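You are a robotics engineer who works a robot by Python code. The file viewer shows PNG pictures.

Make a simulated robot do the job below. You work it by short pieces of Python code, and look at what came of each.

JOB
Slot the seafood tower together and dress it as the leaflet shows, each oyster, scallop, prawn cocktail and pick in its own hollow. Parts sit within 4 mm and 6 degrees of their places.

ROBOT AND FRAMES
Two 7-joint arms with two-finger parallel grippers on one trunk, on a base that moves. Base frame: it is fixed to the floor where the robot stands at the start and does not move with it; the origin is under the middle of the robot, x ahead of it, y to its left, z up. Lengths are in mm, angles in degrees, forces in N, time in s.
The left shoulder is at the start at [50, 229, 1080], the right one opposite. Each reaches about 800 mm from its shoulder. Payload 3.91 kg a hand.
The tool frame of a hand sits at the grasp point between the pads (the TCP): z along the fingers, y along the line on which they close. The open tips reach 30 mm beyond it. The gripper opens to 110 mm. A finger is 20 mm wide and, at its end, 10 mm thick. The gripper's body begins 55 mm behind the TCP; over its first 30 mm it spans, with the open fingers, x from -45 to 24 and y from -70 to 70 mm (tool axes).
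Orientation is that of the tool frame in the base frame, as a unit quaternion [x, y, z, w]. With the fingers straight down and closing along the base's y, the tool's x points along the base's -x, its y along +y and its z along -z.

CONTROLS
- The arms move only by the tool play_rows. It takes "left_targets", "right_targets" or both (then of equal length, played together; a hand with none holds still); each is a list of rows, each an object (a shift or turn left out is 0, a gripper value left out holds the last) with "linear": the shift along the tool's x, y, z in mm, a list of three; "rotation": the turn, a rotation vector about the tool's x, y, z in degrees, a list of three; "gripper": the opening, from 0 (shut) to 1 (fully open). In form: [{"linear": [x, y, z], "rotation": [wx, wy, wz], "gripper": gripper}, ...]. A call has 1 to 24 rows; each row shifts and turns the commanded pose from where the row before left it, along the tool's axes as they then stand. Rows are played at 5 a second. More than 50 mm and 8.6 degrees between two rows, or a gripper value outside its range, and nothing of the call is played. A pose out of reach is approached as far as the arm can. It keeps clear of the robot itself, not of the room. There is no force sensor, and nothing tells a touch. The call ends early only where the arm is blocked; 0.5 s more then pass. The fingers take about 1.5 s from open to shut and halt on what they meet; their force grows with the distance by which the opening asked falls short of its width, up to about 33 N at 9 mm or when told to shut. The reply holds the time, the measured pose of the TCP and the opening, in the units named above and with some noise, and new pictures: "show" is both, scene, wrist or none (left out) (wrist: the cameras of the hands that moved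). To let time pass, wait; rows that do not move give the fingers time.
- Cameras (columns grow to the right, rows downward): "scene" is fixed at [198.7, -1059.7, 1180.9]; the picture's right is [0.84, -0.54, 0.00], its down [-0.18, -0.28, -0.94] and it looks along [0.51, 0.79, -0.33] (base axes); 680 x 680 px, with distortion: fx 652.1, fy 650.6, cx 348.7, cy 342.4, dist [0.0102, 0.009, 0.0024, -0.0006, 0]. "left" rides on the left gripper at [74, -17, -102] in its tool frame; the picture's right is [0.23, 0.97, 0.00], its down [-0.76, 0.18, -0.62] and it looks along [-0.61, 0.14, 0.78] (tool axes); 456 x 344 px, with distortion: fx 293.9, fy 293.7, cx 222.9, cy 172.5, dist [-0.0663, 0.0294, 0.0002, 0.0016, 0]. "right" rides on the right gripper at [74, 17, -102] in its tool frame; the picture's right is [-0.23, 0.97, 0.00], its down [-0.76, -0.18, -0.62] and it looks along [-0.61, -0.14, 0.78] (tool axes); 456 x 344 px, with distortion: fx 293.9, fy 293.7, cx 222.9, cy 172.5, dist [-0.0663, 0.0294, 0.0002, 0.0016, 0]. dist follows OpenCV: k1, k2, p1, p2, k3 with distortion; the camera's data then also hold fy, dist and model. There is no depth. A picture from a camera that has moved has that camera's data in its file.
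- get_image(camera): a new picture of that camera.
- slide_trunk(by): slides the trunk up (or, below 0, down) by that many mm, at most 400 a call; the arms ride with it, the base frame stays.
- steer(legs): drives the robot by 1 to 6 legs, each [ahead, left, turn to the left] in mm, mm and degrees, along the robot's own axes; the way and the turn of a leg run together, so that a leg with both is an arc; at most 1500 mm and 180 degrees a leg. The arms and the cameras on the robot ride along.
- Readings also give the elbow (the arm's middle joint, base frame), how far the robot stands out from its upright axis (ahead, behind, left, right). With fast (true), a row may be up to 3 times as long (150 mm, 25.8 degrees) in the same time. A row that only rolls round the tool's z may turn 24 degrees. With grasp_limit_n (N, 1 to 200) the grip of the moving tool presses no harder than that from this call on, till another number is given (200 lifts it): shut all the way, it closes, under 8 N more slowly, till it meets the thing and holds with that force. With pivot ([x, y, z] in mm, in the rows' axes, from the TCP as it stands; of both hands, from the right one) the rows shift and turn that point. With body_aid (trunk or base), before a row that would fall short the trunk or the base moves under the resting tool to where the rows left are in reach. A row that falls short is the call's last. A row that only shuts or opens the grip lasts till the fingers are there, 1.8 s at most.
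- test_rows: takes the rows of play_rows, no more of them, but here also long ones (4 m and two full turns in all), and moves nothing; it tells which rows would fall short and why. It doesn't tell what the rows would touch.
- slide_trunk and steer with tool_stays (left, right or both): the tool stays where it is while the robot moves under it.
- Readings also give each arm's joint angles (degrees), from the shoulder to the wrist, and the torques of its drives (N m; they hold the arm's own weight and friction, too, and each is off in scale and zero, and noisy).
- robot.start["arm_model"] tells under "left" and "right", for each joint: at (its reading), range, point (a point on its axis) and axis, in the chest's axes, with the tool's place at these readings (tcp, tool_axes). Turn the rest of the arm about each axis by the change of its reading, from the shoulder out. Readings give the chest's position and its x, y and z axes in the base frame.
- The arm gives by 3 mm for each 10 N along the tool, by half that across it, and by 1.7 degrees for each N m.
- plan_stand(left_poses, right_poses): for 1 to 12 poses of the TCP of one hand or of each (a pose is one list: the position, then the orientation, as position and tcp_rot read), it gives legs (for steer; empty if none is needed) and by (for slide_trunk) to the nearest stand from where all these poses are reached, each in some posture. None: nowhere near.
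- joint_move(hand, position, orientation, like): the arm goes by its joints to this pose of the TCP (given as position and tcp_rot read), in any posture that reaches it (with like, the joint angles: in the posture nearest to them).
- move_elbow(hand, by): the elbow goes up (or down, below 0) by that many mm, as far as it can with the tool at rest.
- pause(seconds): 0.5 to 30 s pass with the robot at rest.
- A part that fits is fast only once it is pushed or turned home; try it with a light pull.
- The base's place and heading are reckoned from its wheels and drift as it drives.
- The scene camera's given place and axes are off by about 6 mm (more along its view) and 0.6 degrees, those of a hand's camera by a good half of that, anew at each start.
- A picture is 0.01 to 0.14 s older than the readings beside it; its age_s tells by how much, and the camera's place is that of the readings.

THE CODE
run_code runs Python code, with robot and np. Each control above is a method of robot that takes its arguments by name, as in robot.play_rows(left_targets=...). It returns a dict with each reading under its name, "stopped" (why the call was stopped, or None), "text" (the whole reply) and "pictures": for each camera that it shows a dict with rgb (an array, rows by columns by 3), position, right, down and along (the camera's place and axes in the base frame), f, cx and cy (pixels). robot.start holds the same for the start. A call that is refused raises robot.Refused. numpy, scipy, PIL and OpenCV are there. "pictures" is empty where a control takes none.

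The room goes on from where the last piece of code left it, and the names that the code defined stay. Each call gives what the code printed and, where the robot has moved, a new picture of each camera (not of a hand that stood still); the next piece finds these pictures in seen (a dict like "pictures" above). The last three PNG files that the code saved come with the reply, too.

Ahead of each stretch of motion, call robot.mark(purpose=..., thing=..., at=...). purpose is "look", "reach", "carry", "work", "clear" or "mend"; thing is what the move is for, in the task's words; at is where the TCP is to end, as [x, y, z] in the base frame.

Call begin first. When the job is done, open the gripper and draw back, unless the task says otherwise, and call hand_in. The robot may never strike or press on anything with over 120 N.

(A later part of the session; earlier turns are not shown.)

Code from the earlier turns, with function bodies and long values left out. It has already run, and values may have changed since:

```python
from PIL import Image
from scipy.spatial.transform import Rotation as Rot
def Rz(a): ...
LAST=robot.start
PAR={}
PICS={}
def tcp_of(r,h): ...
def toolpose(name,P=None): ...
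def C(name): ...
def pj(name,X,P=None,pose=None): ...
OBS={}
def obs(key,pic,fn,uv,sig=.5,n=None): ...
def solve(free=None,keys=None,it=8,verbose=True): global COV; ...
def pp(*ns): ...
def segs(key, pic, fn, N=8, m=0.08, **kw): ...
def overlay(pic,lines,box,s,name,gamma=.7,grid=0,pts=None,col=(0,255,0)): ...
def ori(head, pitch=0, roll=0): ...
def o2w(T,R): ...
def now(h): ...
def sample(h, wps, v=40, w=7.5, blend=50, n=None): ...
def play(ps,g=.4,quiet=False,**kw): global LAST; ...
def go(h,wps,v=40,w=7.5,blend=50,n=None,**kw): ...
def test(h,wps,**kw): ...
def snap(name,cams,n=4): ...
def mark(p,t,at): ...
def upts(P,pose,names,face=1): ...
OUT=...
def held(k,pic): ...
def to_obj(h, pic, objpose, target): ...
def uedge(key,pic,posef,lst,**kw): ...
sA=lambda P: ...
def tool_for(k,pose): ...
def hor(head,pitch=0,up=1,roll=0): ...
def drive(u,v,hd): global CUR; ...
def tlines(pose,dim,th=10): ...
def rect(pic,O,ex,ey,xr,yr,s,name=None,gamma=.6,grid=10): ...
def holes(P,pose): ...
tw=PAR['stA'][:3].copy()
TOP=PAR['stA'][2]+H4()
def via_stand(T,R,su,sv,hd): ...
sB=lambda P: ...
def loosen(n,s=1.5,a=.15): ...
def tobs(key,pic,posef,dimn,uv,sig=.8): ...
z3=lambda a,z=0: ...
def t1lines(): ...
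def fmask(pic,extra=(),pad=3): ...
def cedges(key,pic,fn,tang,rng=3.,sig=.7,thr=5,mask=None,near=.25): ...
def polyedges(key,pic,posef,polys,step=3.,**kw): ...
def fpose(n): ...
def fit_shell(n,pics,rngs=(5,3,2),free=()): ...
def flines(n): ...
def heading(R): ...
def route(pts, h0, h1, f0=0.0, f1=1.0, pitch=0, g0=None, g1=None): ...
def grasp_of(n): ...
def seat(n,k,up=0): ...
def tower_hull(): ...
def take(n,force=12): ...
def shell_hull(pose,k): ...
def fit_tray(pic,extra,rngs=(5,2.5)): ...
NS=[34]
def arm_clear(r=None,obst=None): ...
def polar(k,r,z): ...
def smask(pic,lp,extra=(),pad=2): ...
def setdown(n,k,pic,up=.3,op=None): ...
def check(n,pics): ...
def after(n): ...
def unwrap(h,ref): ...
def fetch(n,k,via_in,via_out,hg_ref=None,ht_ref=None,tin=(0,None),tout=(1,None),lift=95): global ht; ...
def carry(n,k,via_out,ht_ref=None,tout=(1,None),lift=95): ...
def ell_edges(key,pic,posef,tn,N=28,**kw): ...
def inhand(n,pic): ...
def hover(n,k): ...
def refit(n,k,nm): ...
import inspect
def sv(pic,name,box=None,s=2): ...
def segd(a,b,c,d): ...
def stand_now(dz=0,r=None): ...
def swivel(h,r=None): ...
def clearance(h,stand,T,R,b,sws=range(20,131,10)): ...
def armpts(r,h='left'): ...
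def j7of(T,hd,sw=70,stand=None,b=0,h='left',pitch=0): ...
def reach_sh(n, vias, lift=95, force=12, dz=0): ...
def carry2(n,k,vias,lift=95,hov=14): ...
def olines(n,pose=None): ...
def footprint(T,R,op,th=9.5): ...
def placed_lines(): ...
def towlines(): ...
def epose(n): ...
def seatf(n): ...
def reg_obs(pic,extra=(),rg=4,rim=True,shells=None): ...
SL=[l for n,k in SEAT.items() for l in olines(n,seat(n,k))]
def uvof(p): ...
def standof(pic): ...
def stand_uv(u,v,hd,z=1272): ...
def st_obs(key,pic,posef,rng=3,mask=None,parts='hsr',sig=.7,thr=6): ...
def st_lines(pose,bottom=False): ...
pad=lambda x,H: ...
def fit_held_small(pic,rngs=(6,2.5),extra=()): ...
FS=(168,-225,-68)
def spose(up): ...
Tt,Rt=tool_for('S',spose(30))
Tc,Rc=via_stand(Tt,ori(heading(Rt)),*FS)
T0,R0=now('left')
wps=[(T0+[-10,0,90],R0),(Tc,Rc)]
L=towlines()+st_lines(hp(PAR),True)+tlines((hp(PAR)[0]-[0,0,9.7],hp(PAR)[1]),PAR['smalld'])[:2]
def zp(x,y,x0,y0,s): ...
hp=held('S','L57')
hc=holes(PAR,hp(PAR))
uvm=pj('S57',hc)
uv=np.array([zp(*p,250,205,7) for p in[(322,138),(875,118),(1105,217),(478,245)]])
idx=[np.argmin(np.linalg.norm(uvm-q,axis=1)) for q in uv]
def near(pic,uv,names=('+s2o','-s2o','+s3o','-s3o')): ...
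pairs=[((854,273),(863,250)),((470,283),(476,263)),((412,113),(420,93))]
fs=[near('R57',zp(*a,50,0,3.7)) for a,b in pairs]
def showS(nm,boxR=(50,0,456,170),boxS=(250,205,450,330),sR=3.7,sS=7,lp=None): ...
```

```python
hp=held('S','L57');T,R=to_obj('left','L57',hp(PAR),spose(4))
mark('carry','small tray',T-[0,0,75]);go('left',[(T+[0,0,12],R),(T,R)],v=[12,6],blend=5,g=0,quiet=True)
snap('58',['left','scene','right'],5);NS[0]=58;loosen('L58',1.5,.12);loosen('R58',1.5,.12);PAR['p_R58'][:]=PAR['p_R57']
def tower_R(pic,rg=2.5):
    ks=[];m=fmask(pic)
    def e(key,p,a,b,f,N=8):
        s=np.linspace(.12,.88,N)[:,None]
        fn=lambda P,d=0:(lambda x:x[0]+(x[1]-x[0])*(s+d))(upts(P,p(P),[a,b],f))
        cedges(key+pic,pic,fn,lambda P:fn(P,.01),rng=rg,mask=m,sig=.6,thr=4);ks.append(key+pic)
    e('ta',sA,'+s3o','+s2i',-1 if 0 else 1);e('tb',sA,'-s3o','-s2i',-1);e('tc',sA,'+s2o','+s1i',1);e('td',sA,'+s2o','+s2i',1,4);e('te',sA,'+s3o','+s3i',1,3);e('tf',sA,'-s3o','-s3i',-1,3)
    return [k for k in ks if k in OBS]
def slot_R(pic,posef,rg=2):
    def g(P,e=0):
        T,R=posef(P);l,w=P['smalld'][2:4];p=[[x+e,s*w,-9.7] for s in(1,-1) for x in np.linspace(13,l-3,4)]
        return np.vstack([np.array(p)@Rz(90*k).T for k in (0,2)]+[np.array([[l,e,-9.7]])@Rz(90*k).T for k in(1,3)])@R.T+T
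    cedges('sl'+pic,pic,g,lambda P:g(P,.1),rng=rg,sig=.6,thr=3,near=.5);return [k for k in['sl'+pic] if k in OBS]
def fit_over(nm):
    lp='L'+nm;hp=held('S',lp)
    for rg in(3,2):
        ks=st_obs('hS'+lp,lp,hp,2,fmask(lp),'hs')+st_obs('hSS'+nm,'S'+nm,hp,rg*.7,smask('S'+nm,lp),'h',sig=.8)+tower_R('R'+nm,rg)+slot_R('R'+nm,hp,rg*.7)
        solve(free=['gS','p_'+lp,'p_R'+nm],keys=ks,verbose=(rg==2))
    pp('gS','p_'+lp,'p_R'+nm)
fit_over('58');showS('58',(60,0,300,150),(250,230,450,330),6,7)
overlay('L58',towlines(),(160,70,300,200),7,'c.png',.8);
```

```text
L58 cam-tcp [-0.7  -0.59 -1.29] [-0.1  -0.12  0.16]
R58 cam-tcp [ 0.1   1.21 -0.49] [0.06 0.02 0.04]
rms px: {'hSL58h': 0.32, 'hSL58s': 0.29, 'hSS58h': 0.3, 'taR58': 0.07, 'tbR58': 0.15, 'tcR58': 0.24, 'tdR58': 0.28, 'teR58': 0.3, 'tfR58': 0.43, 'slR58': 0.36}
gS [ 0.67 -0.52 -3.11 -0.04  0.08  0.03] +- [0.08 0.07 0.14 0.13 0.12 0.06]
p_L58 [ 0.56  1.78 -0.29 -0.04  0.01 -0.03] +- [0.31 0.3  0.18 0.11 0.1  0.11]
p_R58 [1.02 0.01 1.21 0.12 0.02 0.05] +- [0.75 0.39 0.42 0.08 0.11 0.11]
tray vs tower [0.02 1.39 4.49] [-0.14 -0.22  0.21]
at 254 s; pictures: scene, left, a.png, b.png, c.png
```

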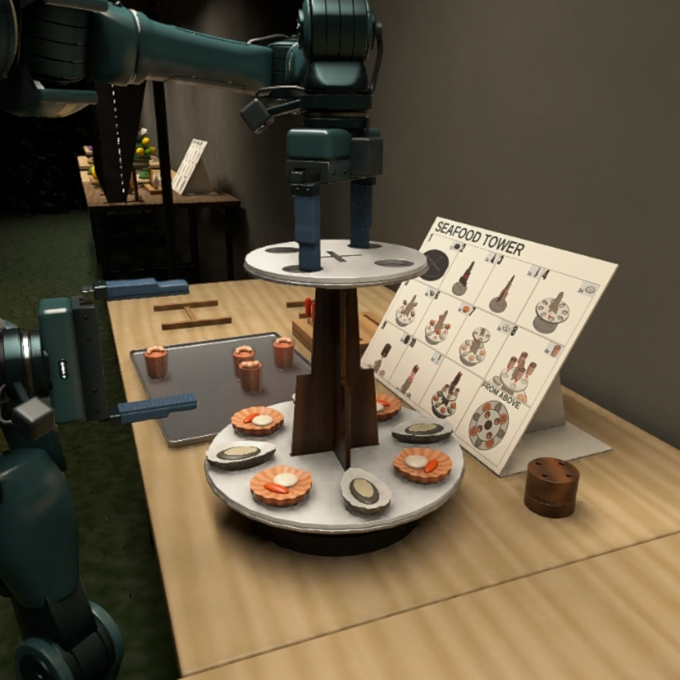

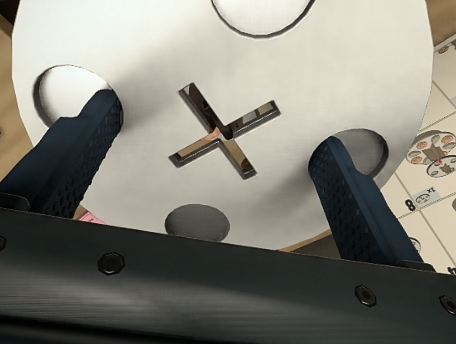

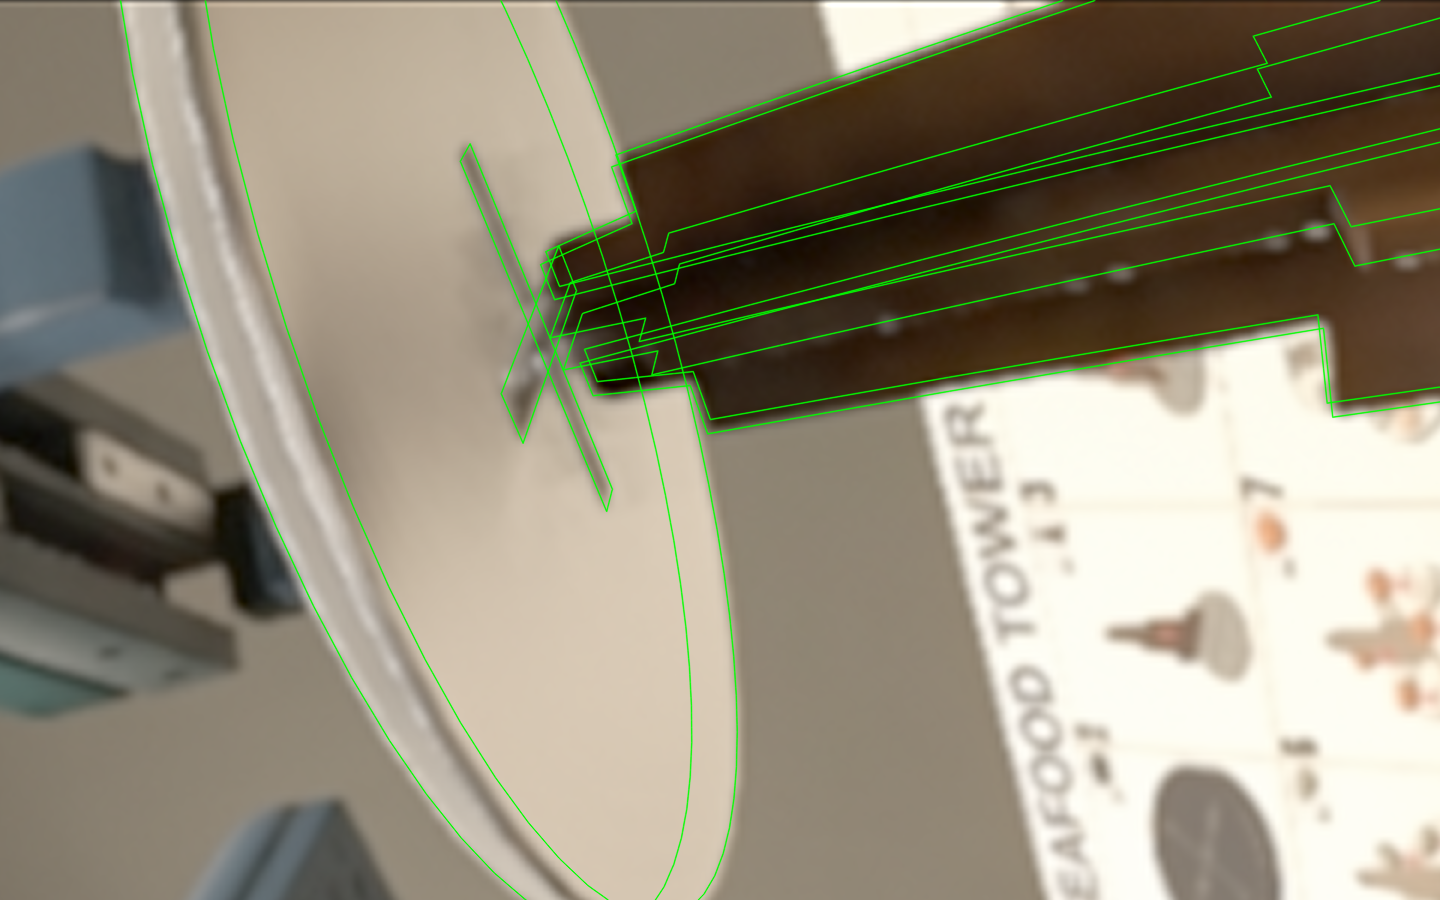

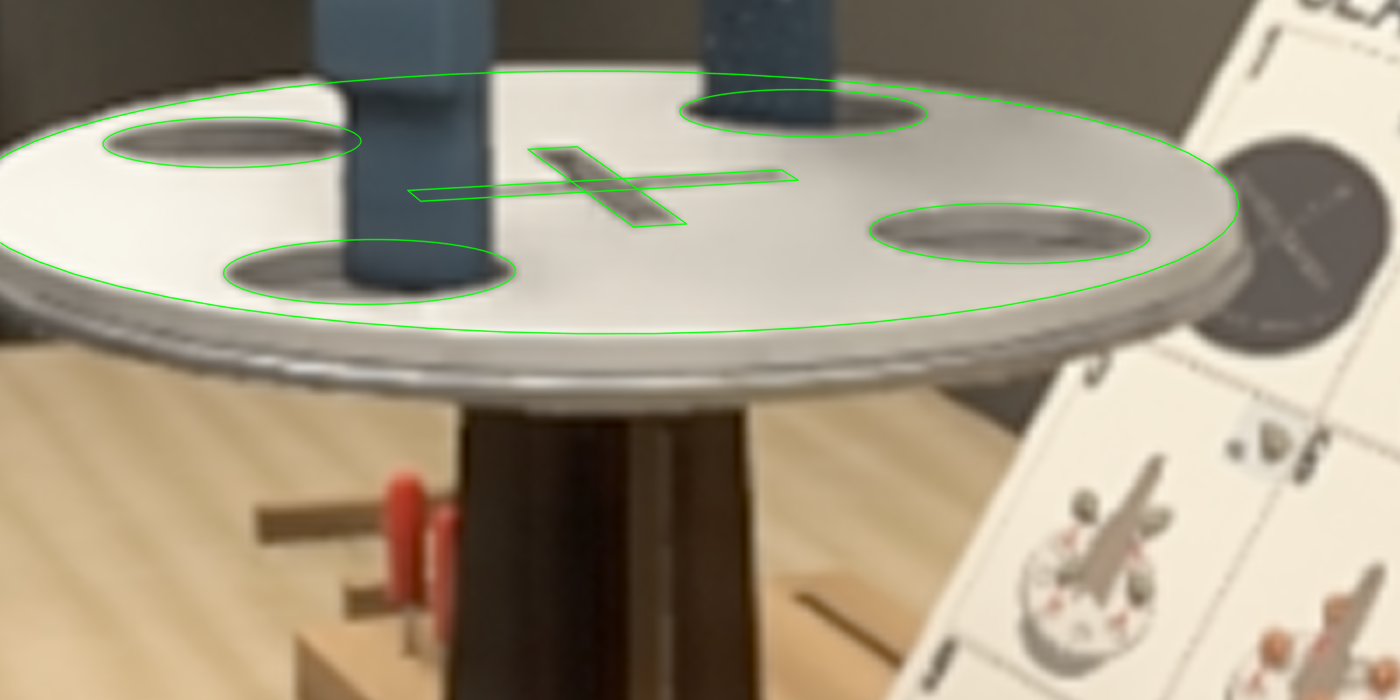

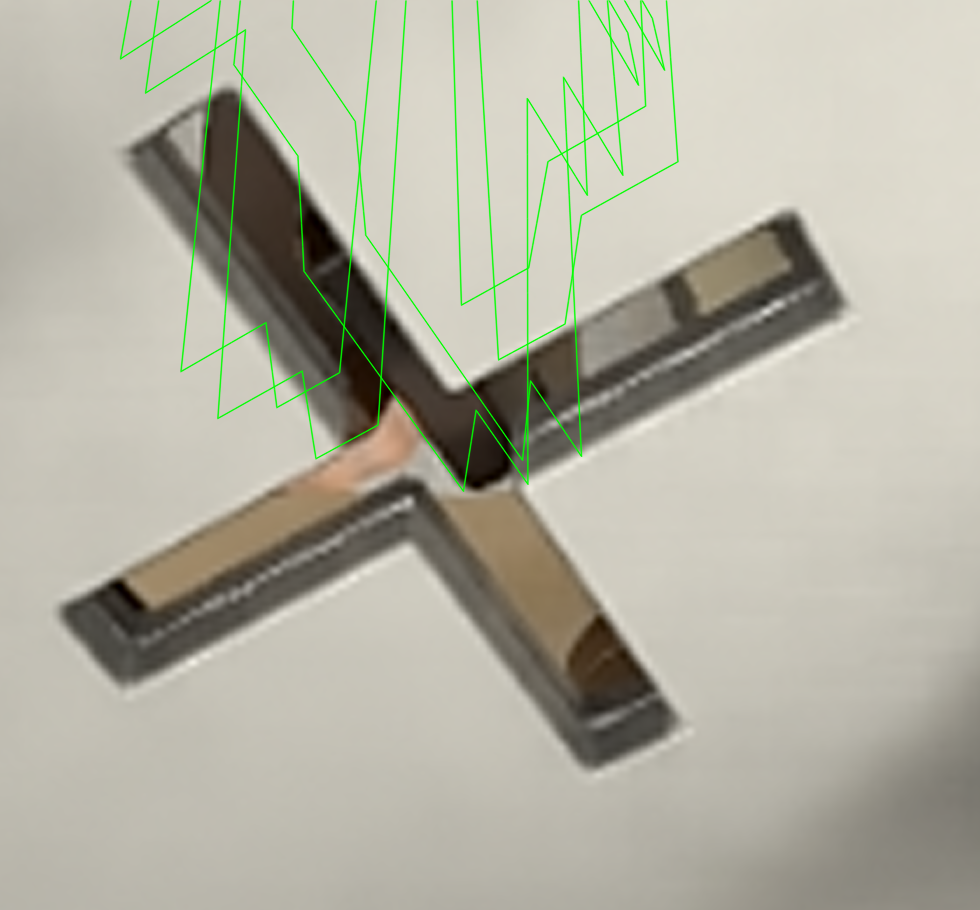

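```python
hp=held('S','L58');T,R=to_obj('left','L58',hp(PAR),spose(3));R=now('left')[1]
z0=o2w(*tcp_of(LAST,'left'))[0];tq0=LAST['left_joint torques']
r=go('left',[(T,R),(T-[0,0,12],R)],v=[1.5,4],blend=0,g=0,quiet=True)
print(o2w(*tcp_of(r,'left'))[0]-z0,T-[0,0,12]-z0,np.array(r['left_joint torques'])-tq0)
snap('59',['left','scene','right'],4);NS[0]=59;loosen('L59',1.5,.12);loosen('R59',1.5,.12);PAR['p_R59'][:]=PAR['p_R58'];PAR['p_L59'][:]=PAR['p_L58']
fit_over('59');showS('59',(60,0,300,150),(240,240,440,340),5,6)
overlay('L59',towlines(),(160,70,300,200),6,'c.png',.8);
```

```text
[ -0.7   -0.21 -13.3 ] [ -0.62  -1.75 -14.45] [-0.39  0.75 -0.34  0.3  -0.05  0.12 -0.03]
L59 cam-tcp [-1.12 -0.02 -0.39] [-0.1   0.03  0.22]
R59 cam-tcp [ 0.12  1.11 -0.58] [0.07 0.02 0.03]
rms px: {'hSL59h': 0.31, 'hSL59s': 0.26, 'hSS59h': 0.3, 'taR59': 0.07, 'tbR59': 0.11, 'tcR59': 0.4, 'tdR59': 0.15, 'teR59': 0.21, 'tfR59': 0.5, 'slR59': 0.17}
gS [ 0.68 -0.53 -3.11 -0.04  0.07  0.04] +- [0.08 0.07 0.14 0.13 0.12 0.06]
p_L59 [ 0.42  0.95 -0.15 -0.06  0.01  0.01] +- [0.31 0.31 0.18 0.11 0.1  0.11]
p_R59 [ 0.59  0.08  1.16  0.05 -0.02  0.02] +- [0.75 0.39 0.42 0.08 0.11 0.11]
tray vs tower [-0.14  0.22 -9.12] [-0.1  -0.19  0.22]
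at 256 s; pictures: scene, left, a.png, b.png, c.png
```

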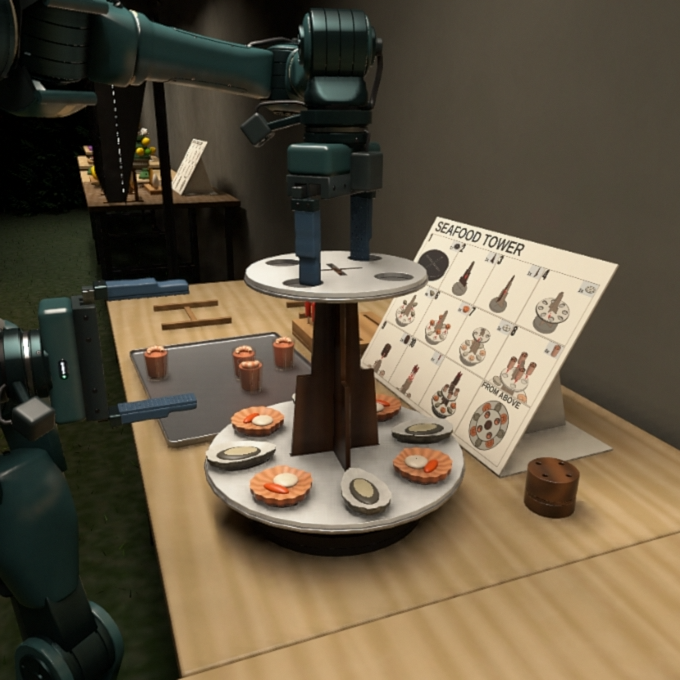

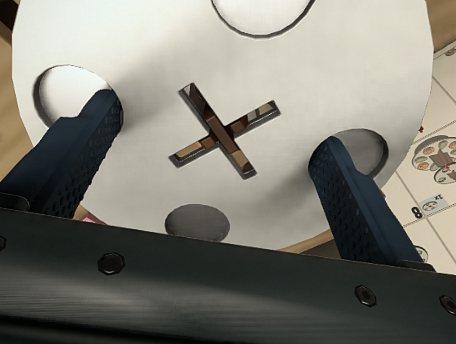

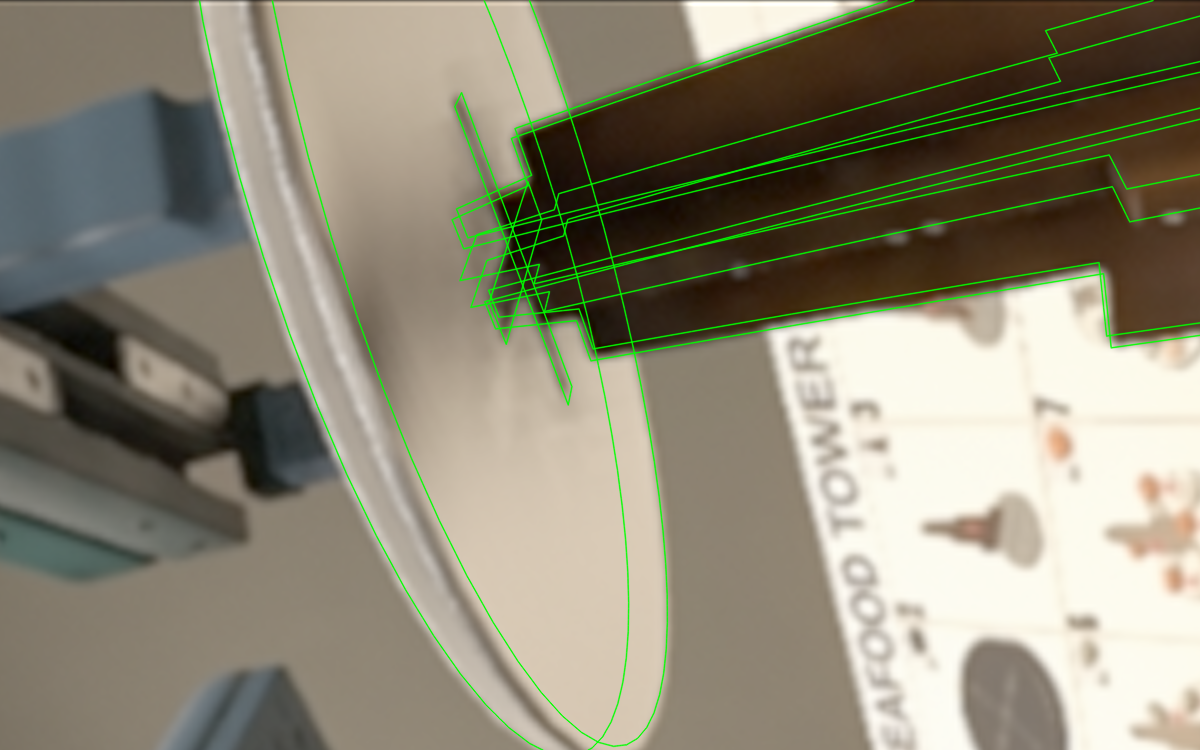

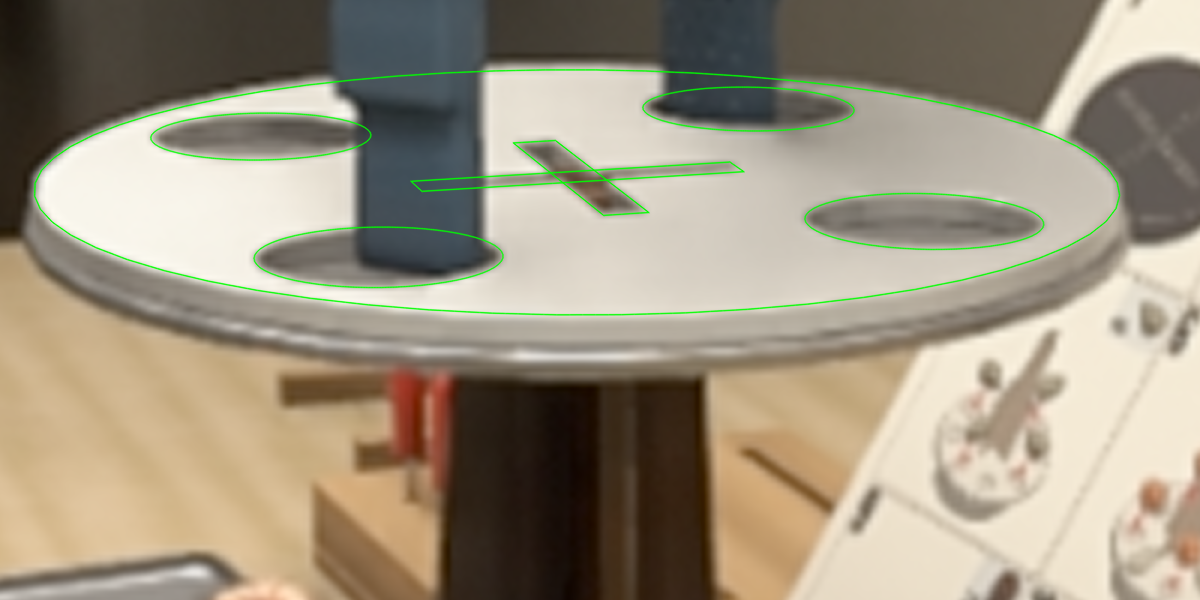

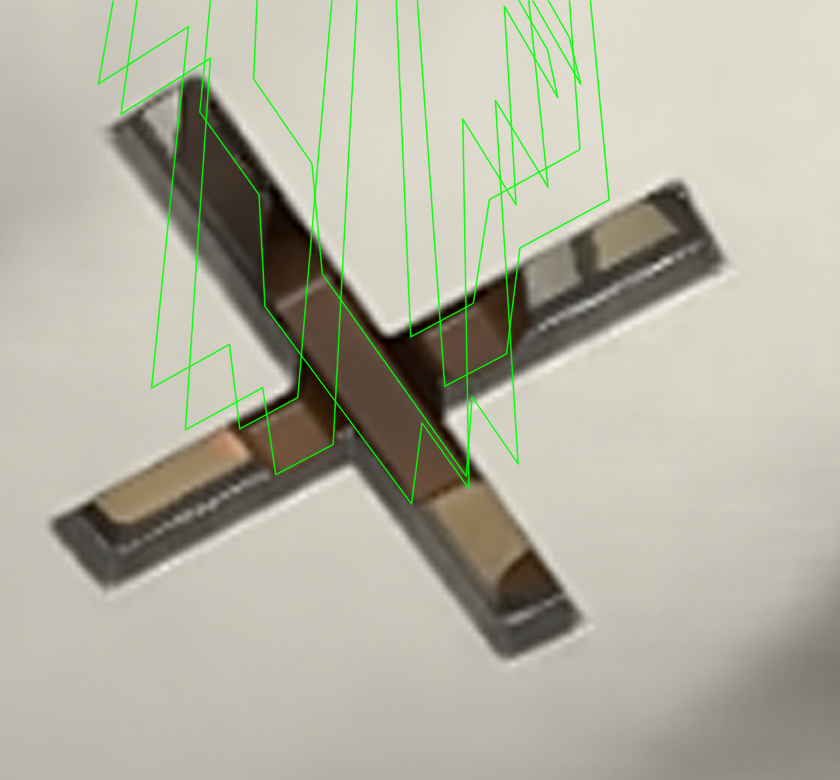

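```python
Tl,Rl=now('left');dz=(TOP-9.12)-960
hp_=-16.3+5;d=Rz(hp_)[:,0];Rr=hor(hp_,0,-1);Tr=np.r_[tw[:2],964.5]-d*137
print(test('right',[(Tr,Rr,.33),(Tr+d*55,Rr,.33),(Tr+d*55-[0,0,46],Rr,.1),(Tr-d*20-[0,0,46],Rr,.2)]))
mark('carry','small tray',Tl-[0,0,dz])
pl=sample('left',[(Tl-[0,0,dz],Rl)],n=9);pr=sample('right',[(Tr,Rr,.33)],n=9)
r=play({'left':pl,'right':pr},g=0,quiet=False);print(r['right_joint angles'],r['right_gripper_width'])
snap('60',['left','scene','right'],4);NS[0]=60;loosen('L60',1.5,.12);loosen('R60',1.5,.12);PAR['p_R60'][:]=PAR['p_R59'];PAR['p_L60'][:]=PAR['p_L59']
def flines(pic,h=None):
    d_=PICS[pic];w=d_['r'][d_['cam']+'_gripper_width'];T,R=toolpose(pic);L=[]
    for s in(1,-1):
        for x in(-10,10): L.append(np.array([[x,s*y,z] for y,z in[(w/2,-50),(w/2,25.5),(w/2+9.5,25.5),(w/2+9.5,-1.5),(w/2+14.5,-3),(w/2+14.5,-50)]])@R.T+T)
    return L
hp=held('S','L60');overlay('S60',st_lines(hp(PAR),True)+flines('R60'),(120,250,440,400),4.6,'a.png',.7);overlay('R60',st_lines(hp(PAR),True)[2:4]+towlines(),(0,0,456,260),3,'b.png',.7);
```

```text
7 rows: every row is in reach
every row is in reach
t 257.7 stopped None
left world [ 564.07 -495.09  989.9 ] meas-cmd [ 0.24  0.44 -1.22] [0.01 0.17 0.11] w 96.1 
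  q [60.4, 68.0, -72.6, 116.2, 75.7, -85.5, 52.5] elbow [665.3, -222.1, 1210.2] 
  tq [10.92, 2.89, 6.66, 0.92, 0.06, 0.92, -0.13] chest [128.9, -261.3, 1269.0]
right world [ 431.22 -466.05  966.7 ] meas-cmd [0.49 1.64 2.2 ] [0.06 0.05 0.33] w 36.5 
  q [26.8, 9.9, -90.1, 98.1, -65.6, -33.6, 2.9] elbow [-42.1, -534.4, 992.7] 
  tq [7.57, -7.06, 4.27, 5.3, -0.98, 0.03, -0.02] chest [128.9, -261.3, 1269.0]
[26.8, 9.9, -90.1, 98.1, -65.6, -33.6, 2.9] 36.5
L60 cam-tcp [ 0.24 -0.24 -0.79] [-0.03  0.01  0.31]
R60 cam-tcp [ 0.94  1.55 -0.47] [-0.02  0.1  -0.08]
at 258 s; pictures: scene, right, left, a.png, b.png
```

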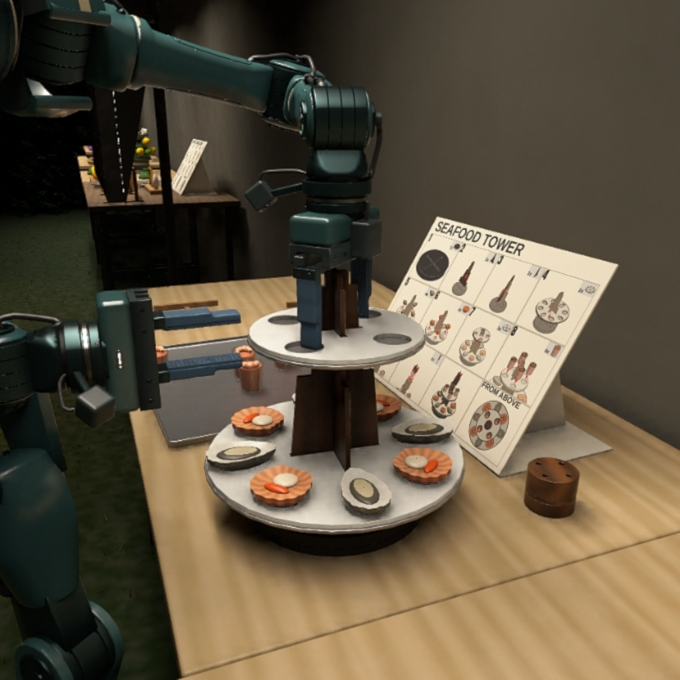

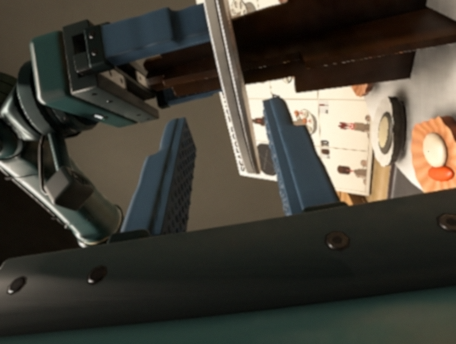

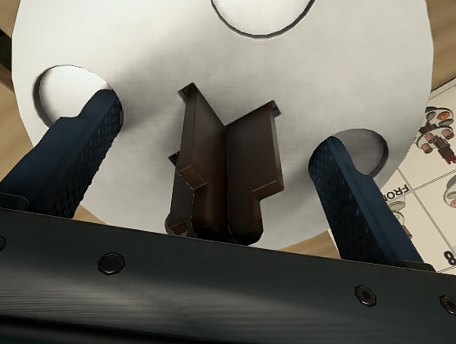

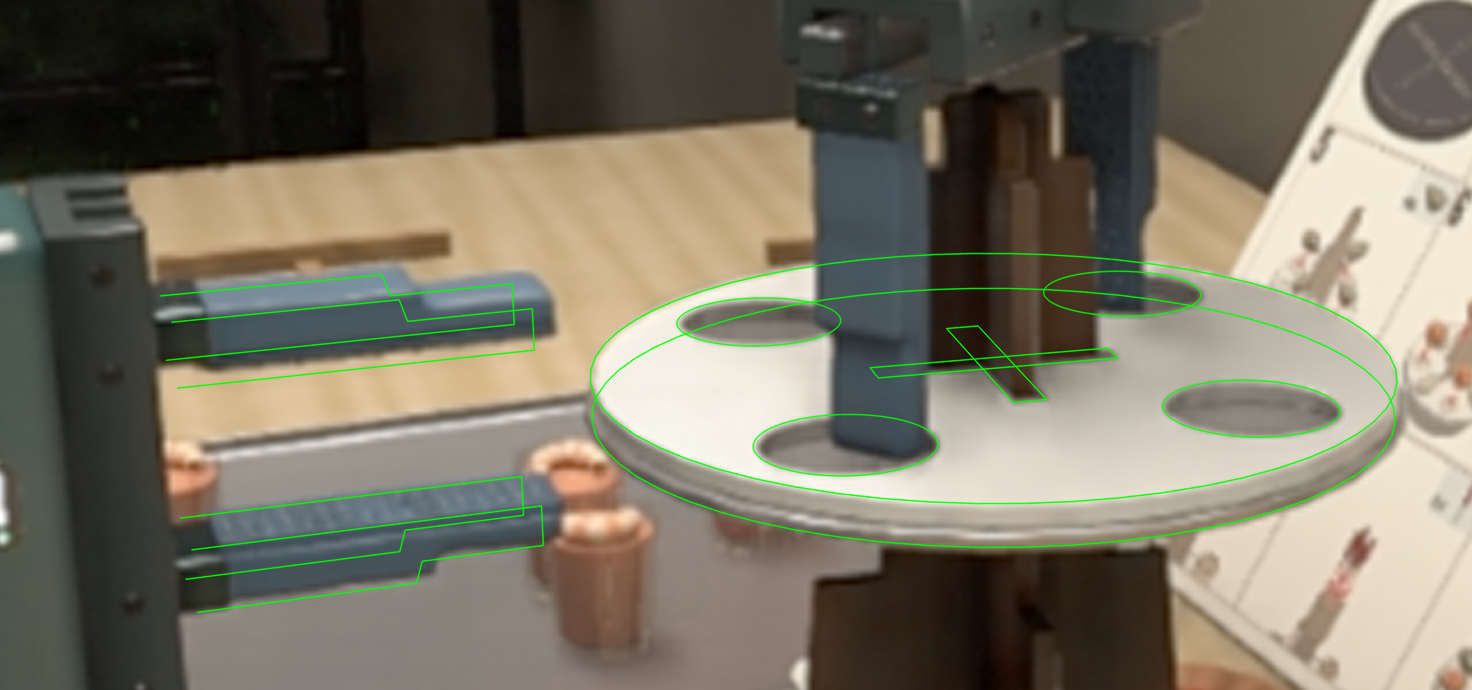

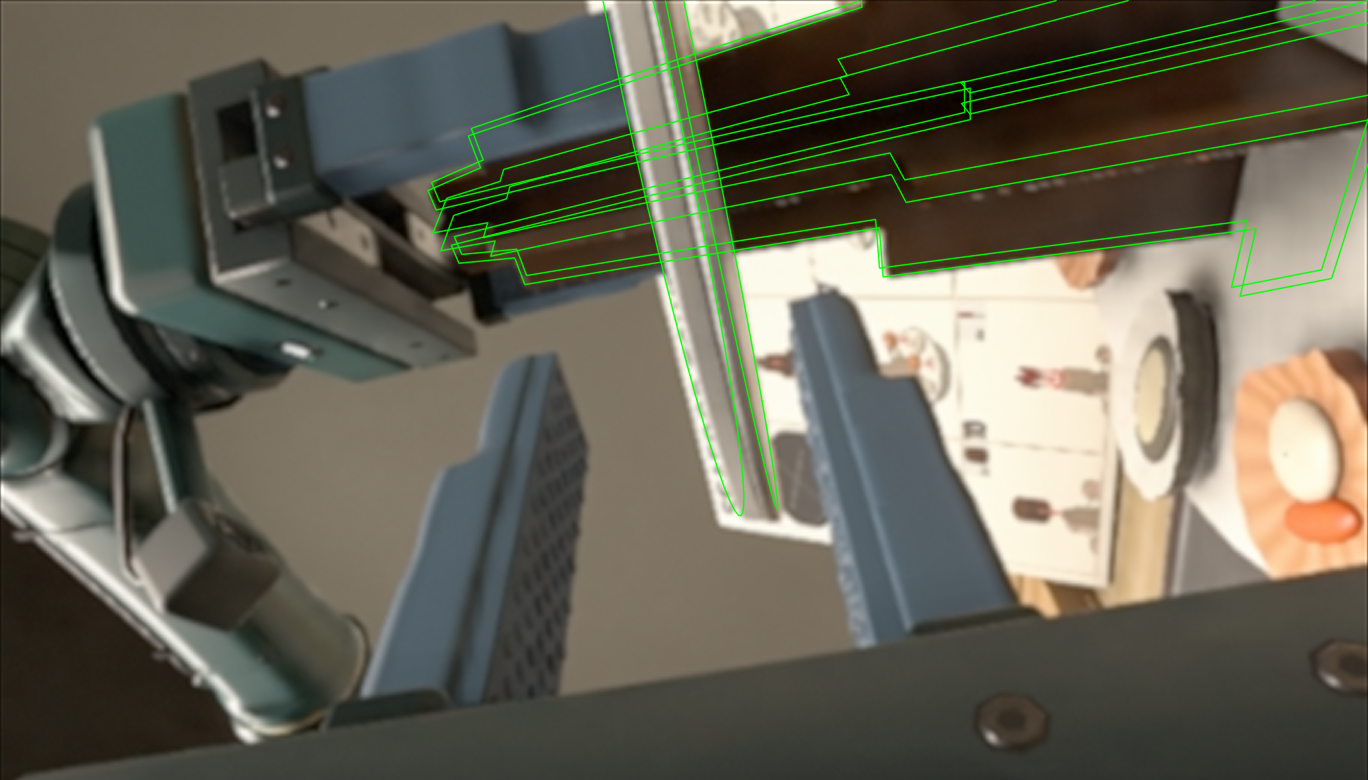

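```python
for rg in(3,2):
    ks=st_obs('hSL60','L60',held('S','L60'),2,fmask('L60',[tower_hull()]),'h')+st_obs('hSS60','S60',held('S','L60'),rg*.7,smask('S60','L60',[tower_hull()]),'h',sig=.8)
    solve(free=['p_L60'],keys=ks,verbose=False)
T,R=held('S','L60')(PAR);print('tray top',T,Rot.from_matrix(spose(0)[1].T@R).as_rotvec(degrees=True),'mid',T[2]-4.85,PAR['p_L60'],'right tool',toolpose('R60')[0],now('right')[0])
Tt,Rt=toolpose('R60')
o1=rect('S60',Tt+Rt@[10,0,0],Rt[:,2],[0,0,1],(-60,50),(-45,45),7,None,.8,5)
Tl_,Rl_=toolpose('L60');s=np.sign((C('S60')['position']-Tl_)@Rl_[:,1])
o2=overlay('S60',flines('L60'),(285,275,385,365),7,None,.7)
Image.fromarray(np.hstack([o1,o2])).save('a.png')
overlay('R60',flines('R60'),(110,70,370,250),5,'b.png',.7);
```

```text
tray top [ 565.38 -495.06  967.27] [-0.18  0.    0.03] mid 962.4173453088466 [ 0.98  0.73 -0.42 -0.01  0.03  0.01] right tool [ 431.49 -466.37  967.09] [ 430.75 -467.69  964.5 ]
at 258 s; pictures: a.png, b.png
```

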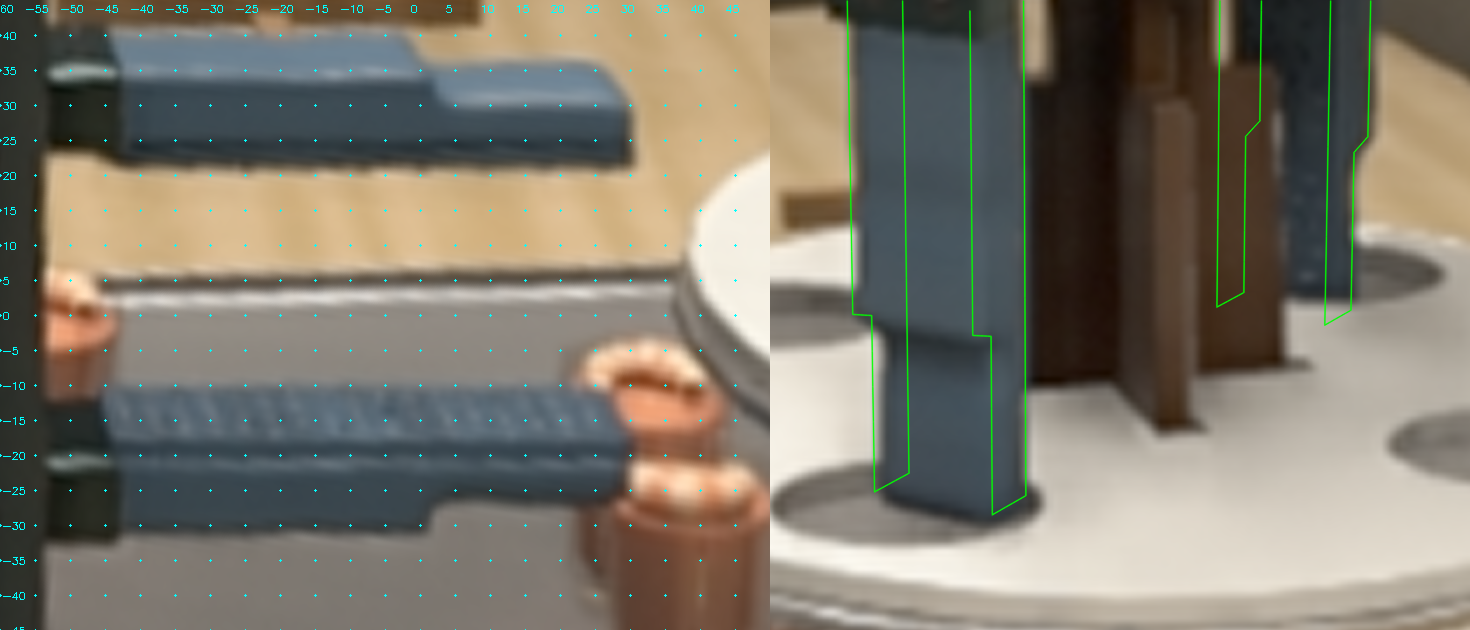

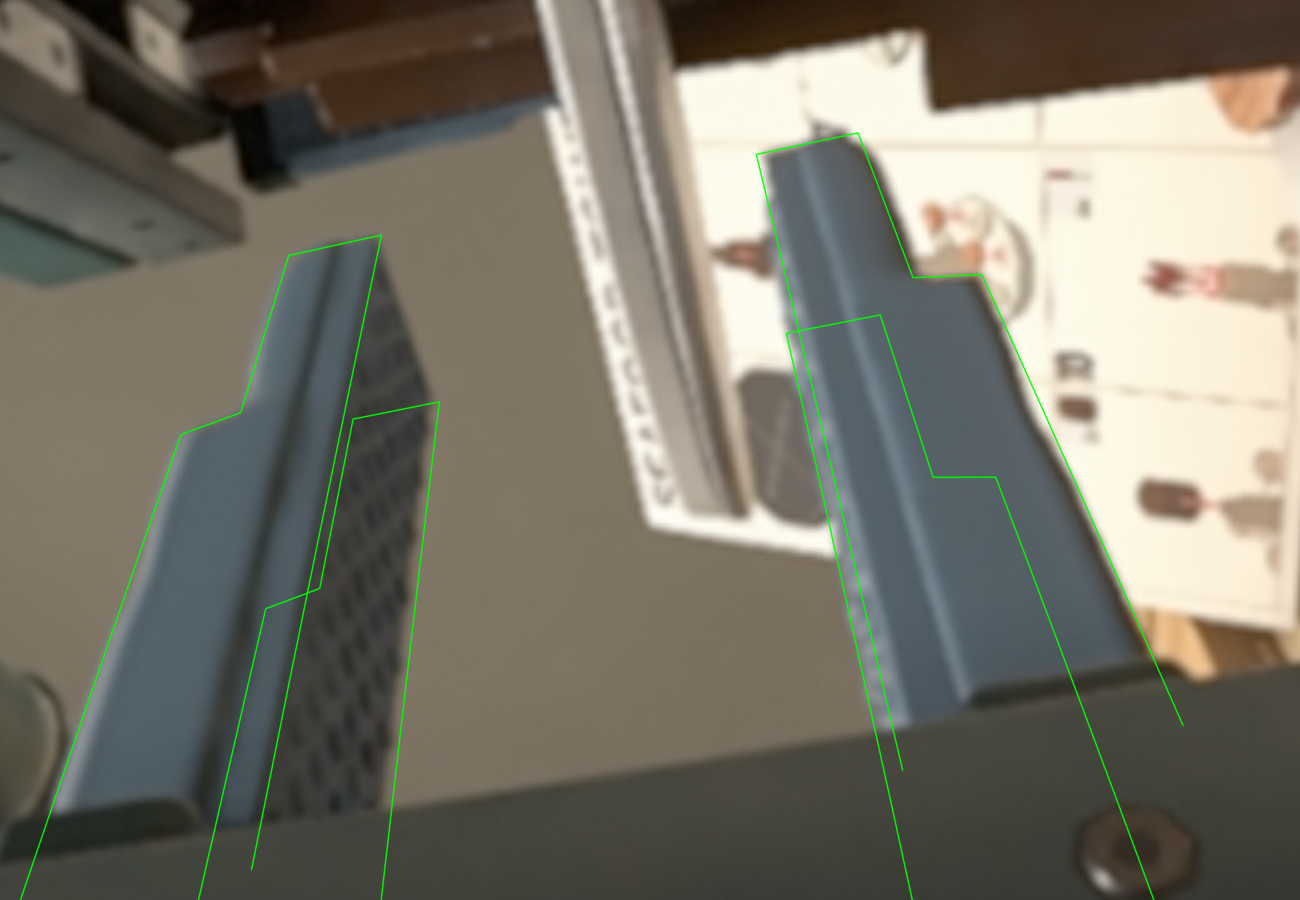

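```python
def fpts(pic,pts):
    pts=np.array(pts,float)
    def f(P): T,R=toolpose(pic,P);return pts@R.T+T
    return f
w=36.5/2
# corners read off the rectified scene picture (plane x=+10): upper pad tip, lower pad tip, lower step
pl_=[(30.3,21.3),(30,-17.3),(1.5,-31)];uv=pj('S60',[Tt+Rt@[10,0,a]+[0,0,b] for a,b in pl_])
obs('tmpS','S60',fpts('R60',[[10,-w,25.5],[10,w,25.5],[10,w+14.5,-3]]),uv,.8)
def tower_R2(pic,rg=3):
    ks=[];m=fmask(pic,[np.vstack(st_lines(held('S','L60')(PAR),True)[2:4])] if pic=='R60' else [])
    def e(key,p,a,b,f,N=8,s0=.12,s1=.88):
        s=np.linspace(s0,s1,N)[:,None]
        fn=lambda P,d=0:(lambda x:x[0]+(x[1]-x[0])*(s+d))(upts(P,p(P),[a,b],f))
        cedges(key+pic,pic,fn,lambda P:fn(P,.01),rng=rg,mask=m,sig=.6,thr=4);ks.append(key+pic)
    e('ta',sA,'+s3o','+s2i',1,6,.62,.9);e('tb',sA,'-s3o','-s2i',-1,6,.65,.9);e('tc',sA,'+s2o','+s1i',1,8,.1,.7);e('td',sA,'+s2o','+s2i',1,4)
    return [k for k in ks if k in OBS]
loosen('R60',3,.15)
for rg in(5,2.5):
    ks=tower_R2('R60',rg)+reg_obs('R60',[],rg,rim=False,shells=['sc1','oy4']);solve(free=['p_R60'],keys=ks+['tmpS'],verbose=rg<3)
pp('p_R60');Tt,Rt=toolpose('R60');print(Tt,'r',-(Tt-T)@d,'side',(Tt-T)@Rz(hp_)[:,1],'above mid',Tt[2]-T[2]+4.85,Rot.from_matrix(Rt@Rr.T).as_rotvec(degrees=True))
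overlay('S60',flines('R60'),(120,280,280,400),6,'a.png',.7);overlay('R60',st_lines(held('S','L60')(PAR),True)[2:4]+towlines()+SL,(130,0,456,210),4,'b.png',.7);
```

```text
rms px: {'taR60': 0.22, 'tbR60': 0.53, 'tcR60': 0.42, 'tdR60': 0.4, 'rroesc1R60': 0.75, 'rmussc1R60': 0.75, 'rmantoy4R60': 1.13, 'tmpS': 0.68}
p_R60 [ 5.24 -0.09  2.53  0.13  0.27 -0.06] +- [0.34 0.32 0.32 0.09 0.1  0.12]
[ 436.14 -466.49  968.45] r 132.33660014679194 side 2.6891266048070035 above mid 6.037300041497678 [0.16 0.35 0.22]
at 258 s; pictures: a.png, b.png
```

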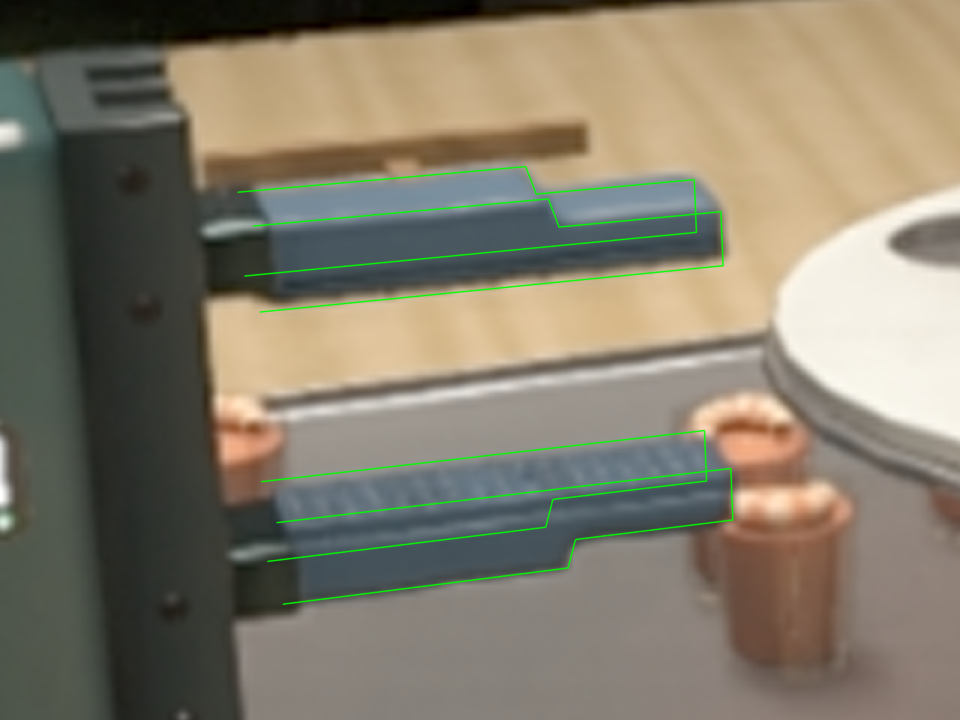

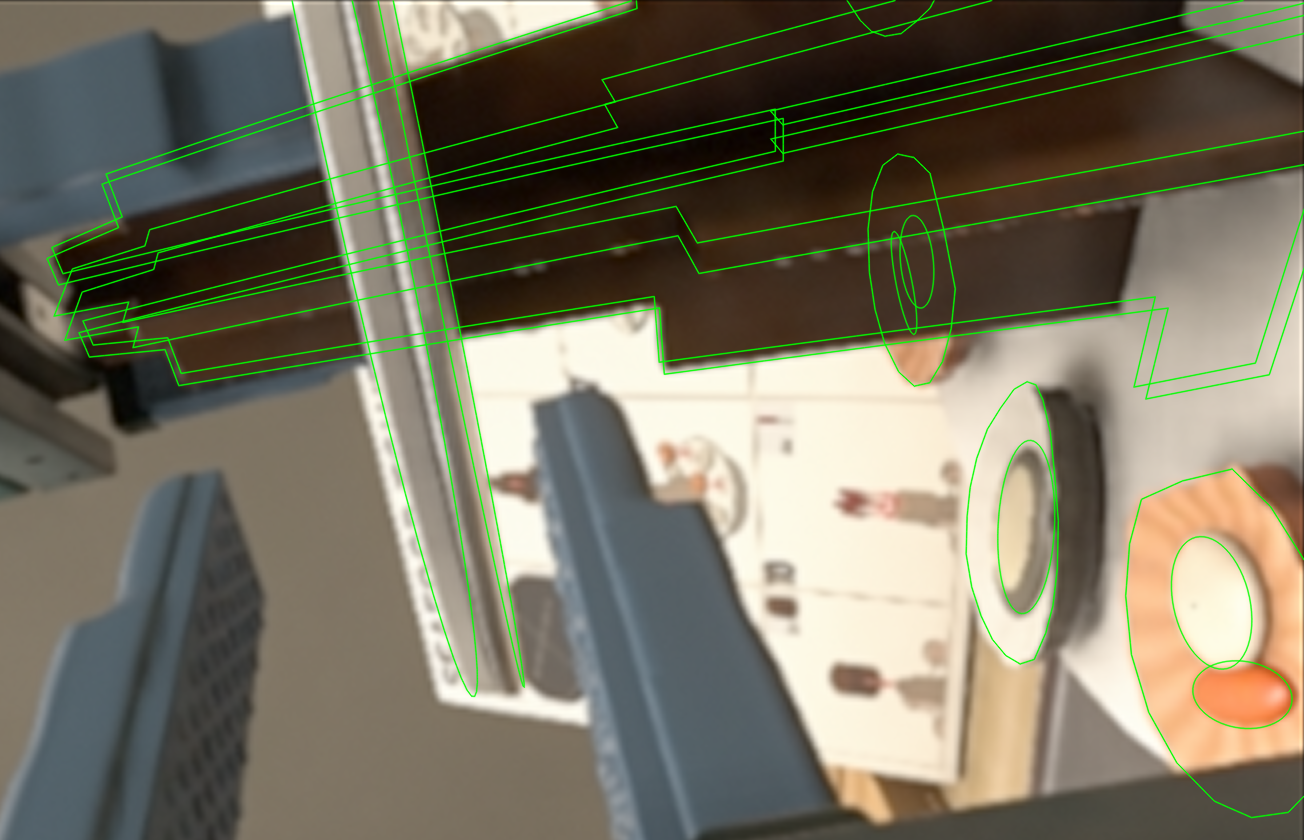

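```python
Tn,Rn=now('right');goal=T-d*82-[0,0,4.85];dT=goal-Tt;Rc=Rr@Rt.T@Rn;print(dT)
mark('reach','small tray',Tn+dT)
r=go('right',[(Tn+[0,0,dT[2]]+d*12,Rc,.27),(Tn+dT,Rc,.22)],v=[8,13],blend=5,g=0,quiet=False)
snap('61',['left','scene','right'],4);NS[0]=61;loosen('L61',1.5,.12);loosen('R61',3,.15);PAR['p_R61'][:]=PAR['p_R60'];PAR['p_L61'][:]=PAR['p_L60']
for rg in(3,2):
    ks=st_obs('hSL61','L61',held('S','L61'),2,fmask('L61',[tower_hull()]),'h')+st_obs('hSS61','S61',held('S','L61'),rg*.7,smask('S61','L61',[tower_hull()]),'h',sig=.8)
    solve(free=['p_L61'],keys=ks,verbose=False)
T,R=held('S','L61')(PAR);Tt,Rt=toolpose('R61');print(T,'r',-(Tt-T)@d,'above mid',Tt[2]-T[2]+4.85)
overlay('S61',flines('R61')+st_lines((T,R),True)[2:4],(180,280,340,400),6,'a.png',.7);overlay('R61',st_lines((T,R),True)[2:4]+flines('R61'),(130,0,400,260),3.5,'b.png',.7);
```

```text
[ 48.83 -12.5   -6.04]
t 259.3 stopped None
right world [ 481.42 -482.76  958.5 ] meas-cmd [ 1.8  -2.59  0.04] [-0.2   0.27  0.25] w 25.0 
  q [29.1, 1.9, -88.2, 85.7, -69.0, -30.4, 9.3] elbow [2.7, -529.9, 997.7] 
  tq [9.12, -9.77, 4.49, 5.28, -0.66, -0.2, -0.12] chest [129.0, -261.3, 1268.9]
L61 cam-tcp [ 0.32 -0.2  -0.79] [-0.04  0.    0.32]
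R61 cam-tcp [ 1.14  2.77 -0.6 ] [0.07 0.07 0.11]
[ 565.18 -495.32  967.27] r 79.74707280032978 above mid -2.7682708065339288
at 259 s; pictures: scene, right, a.png, b.png
```

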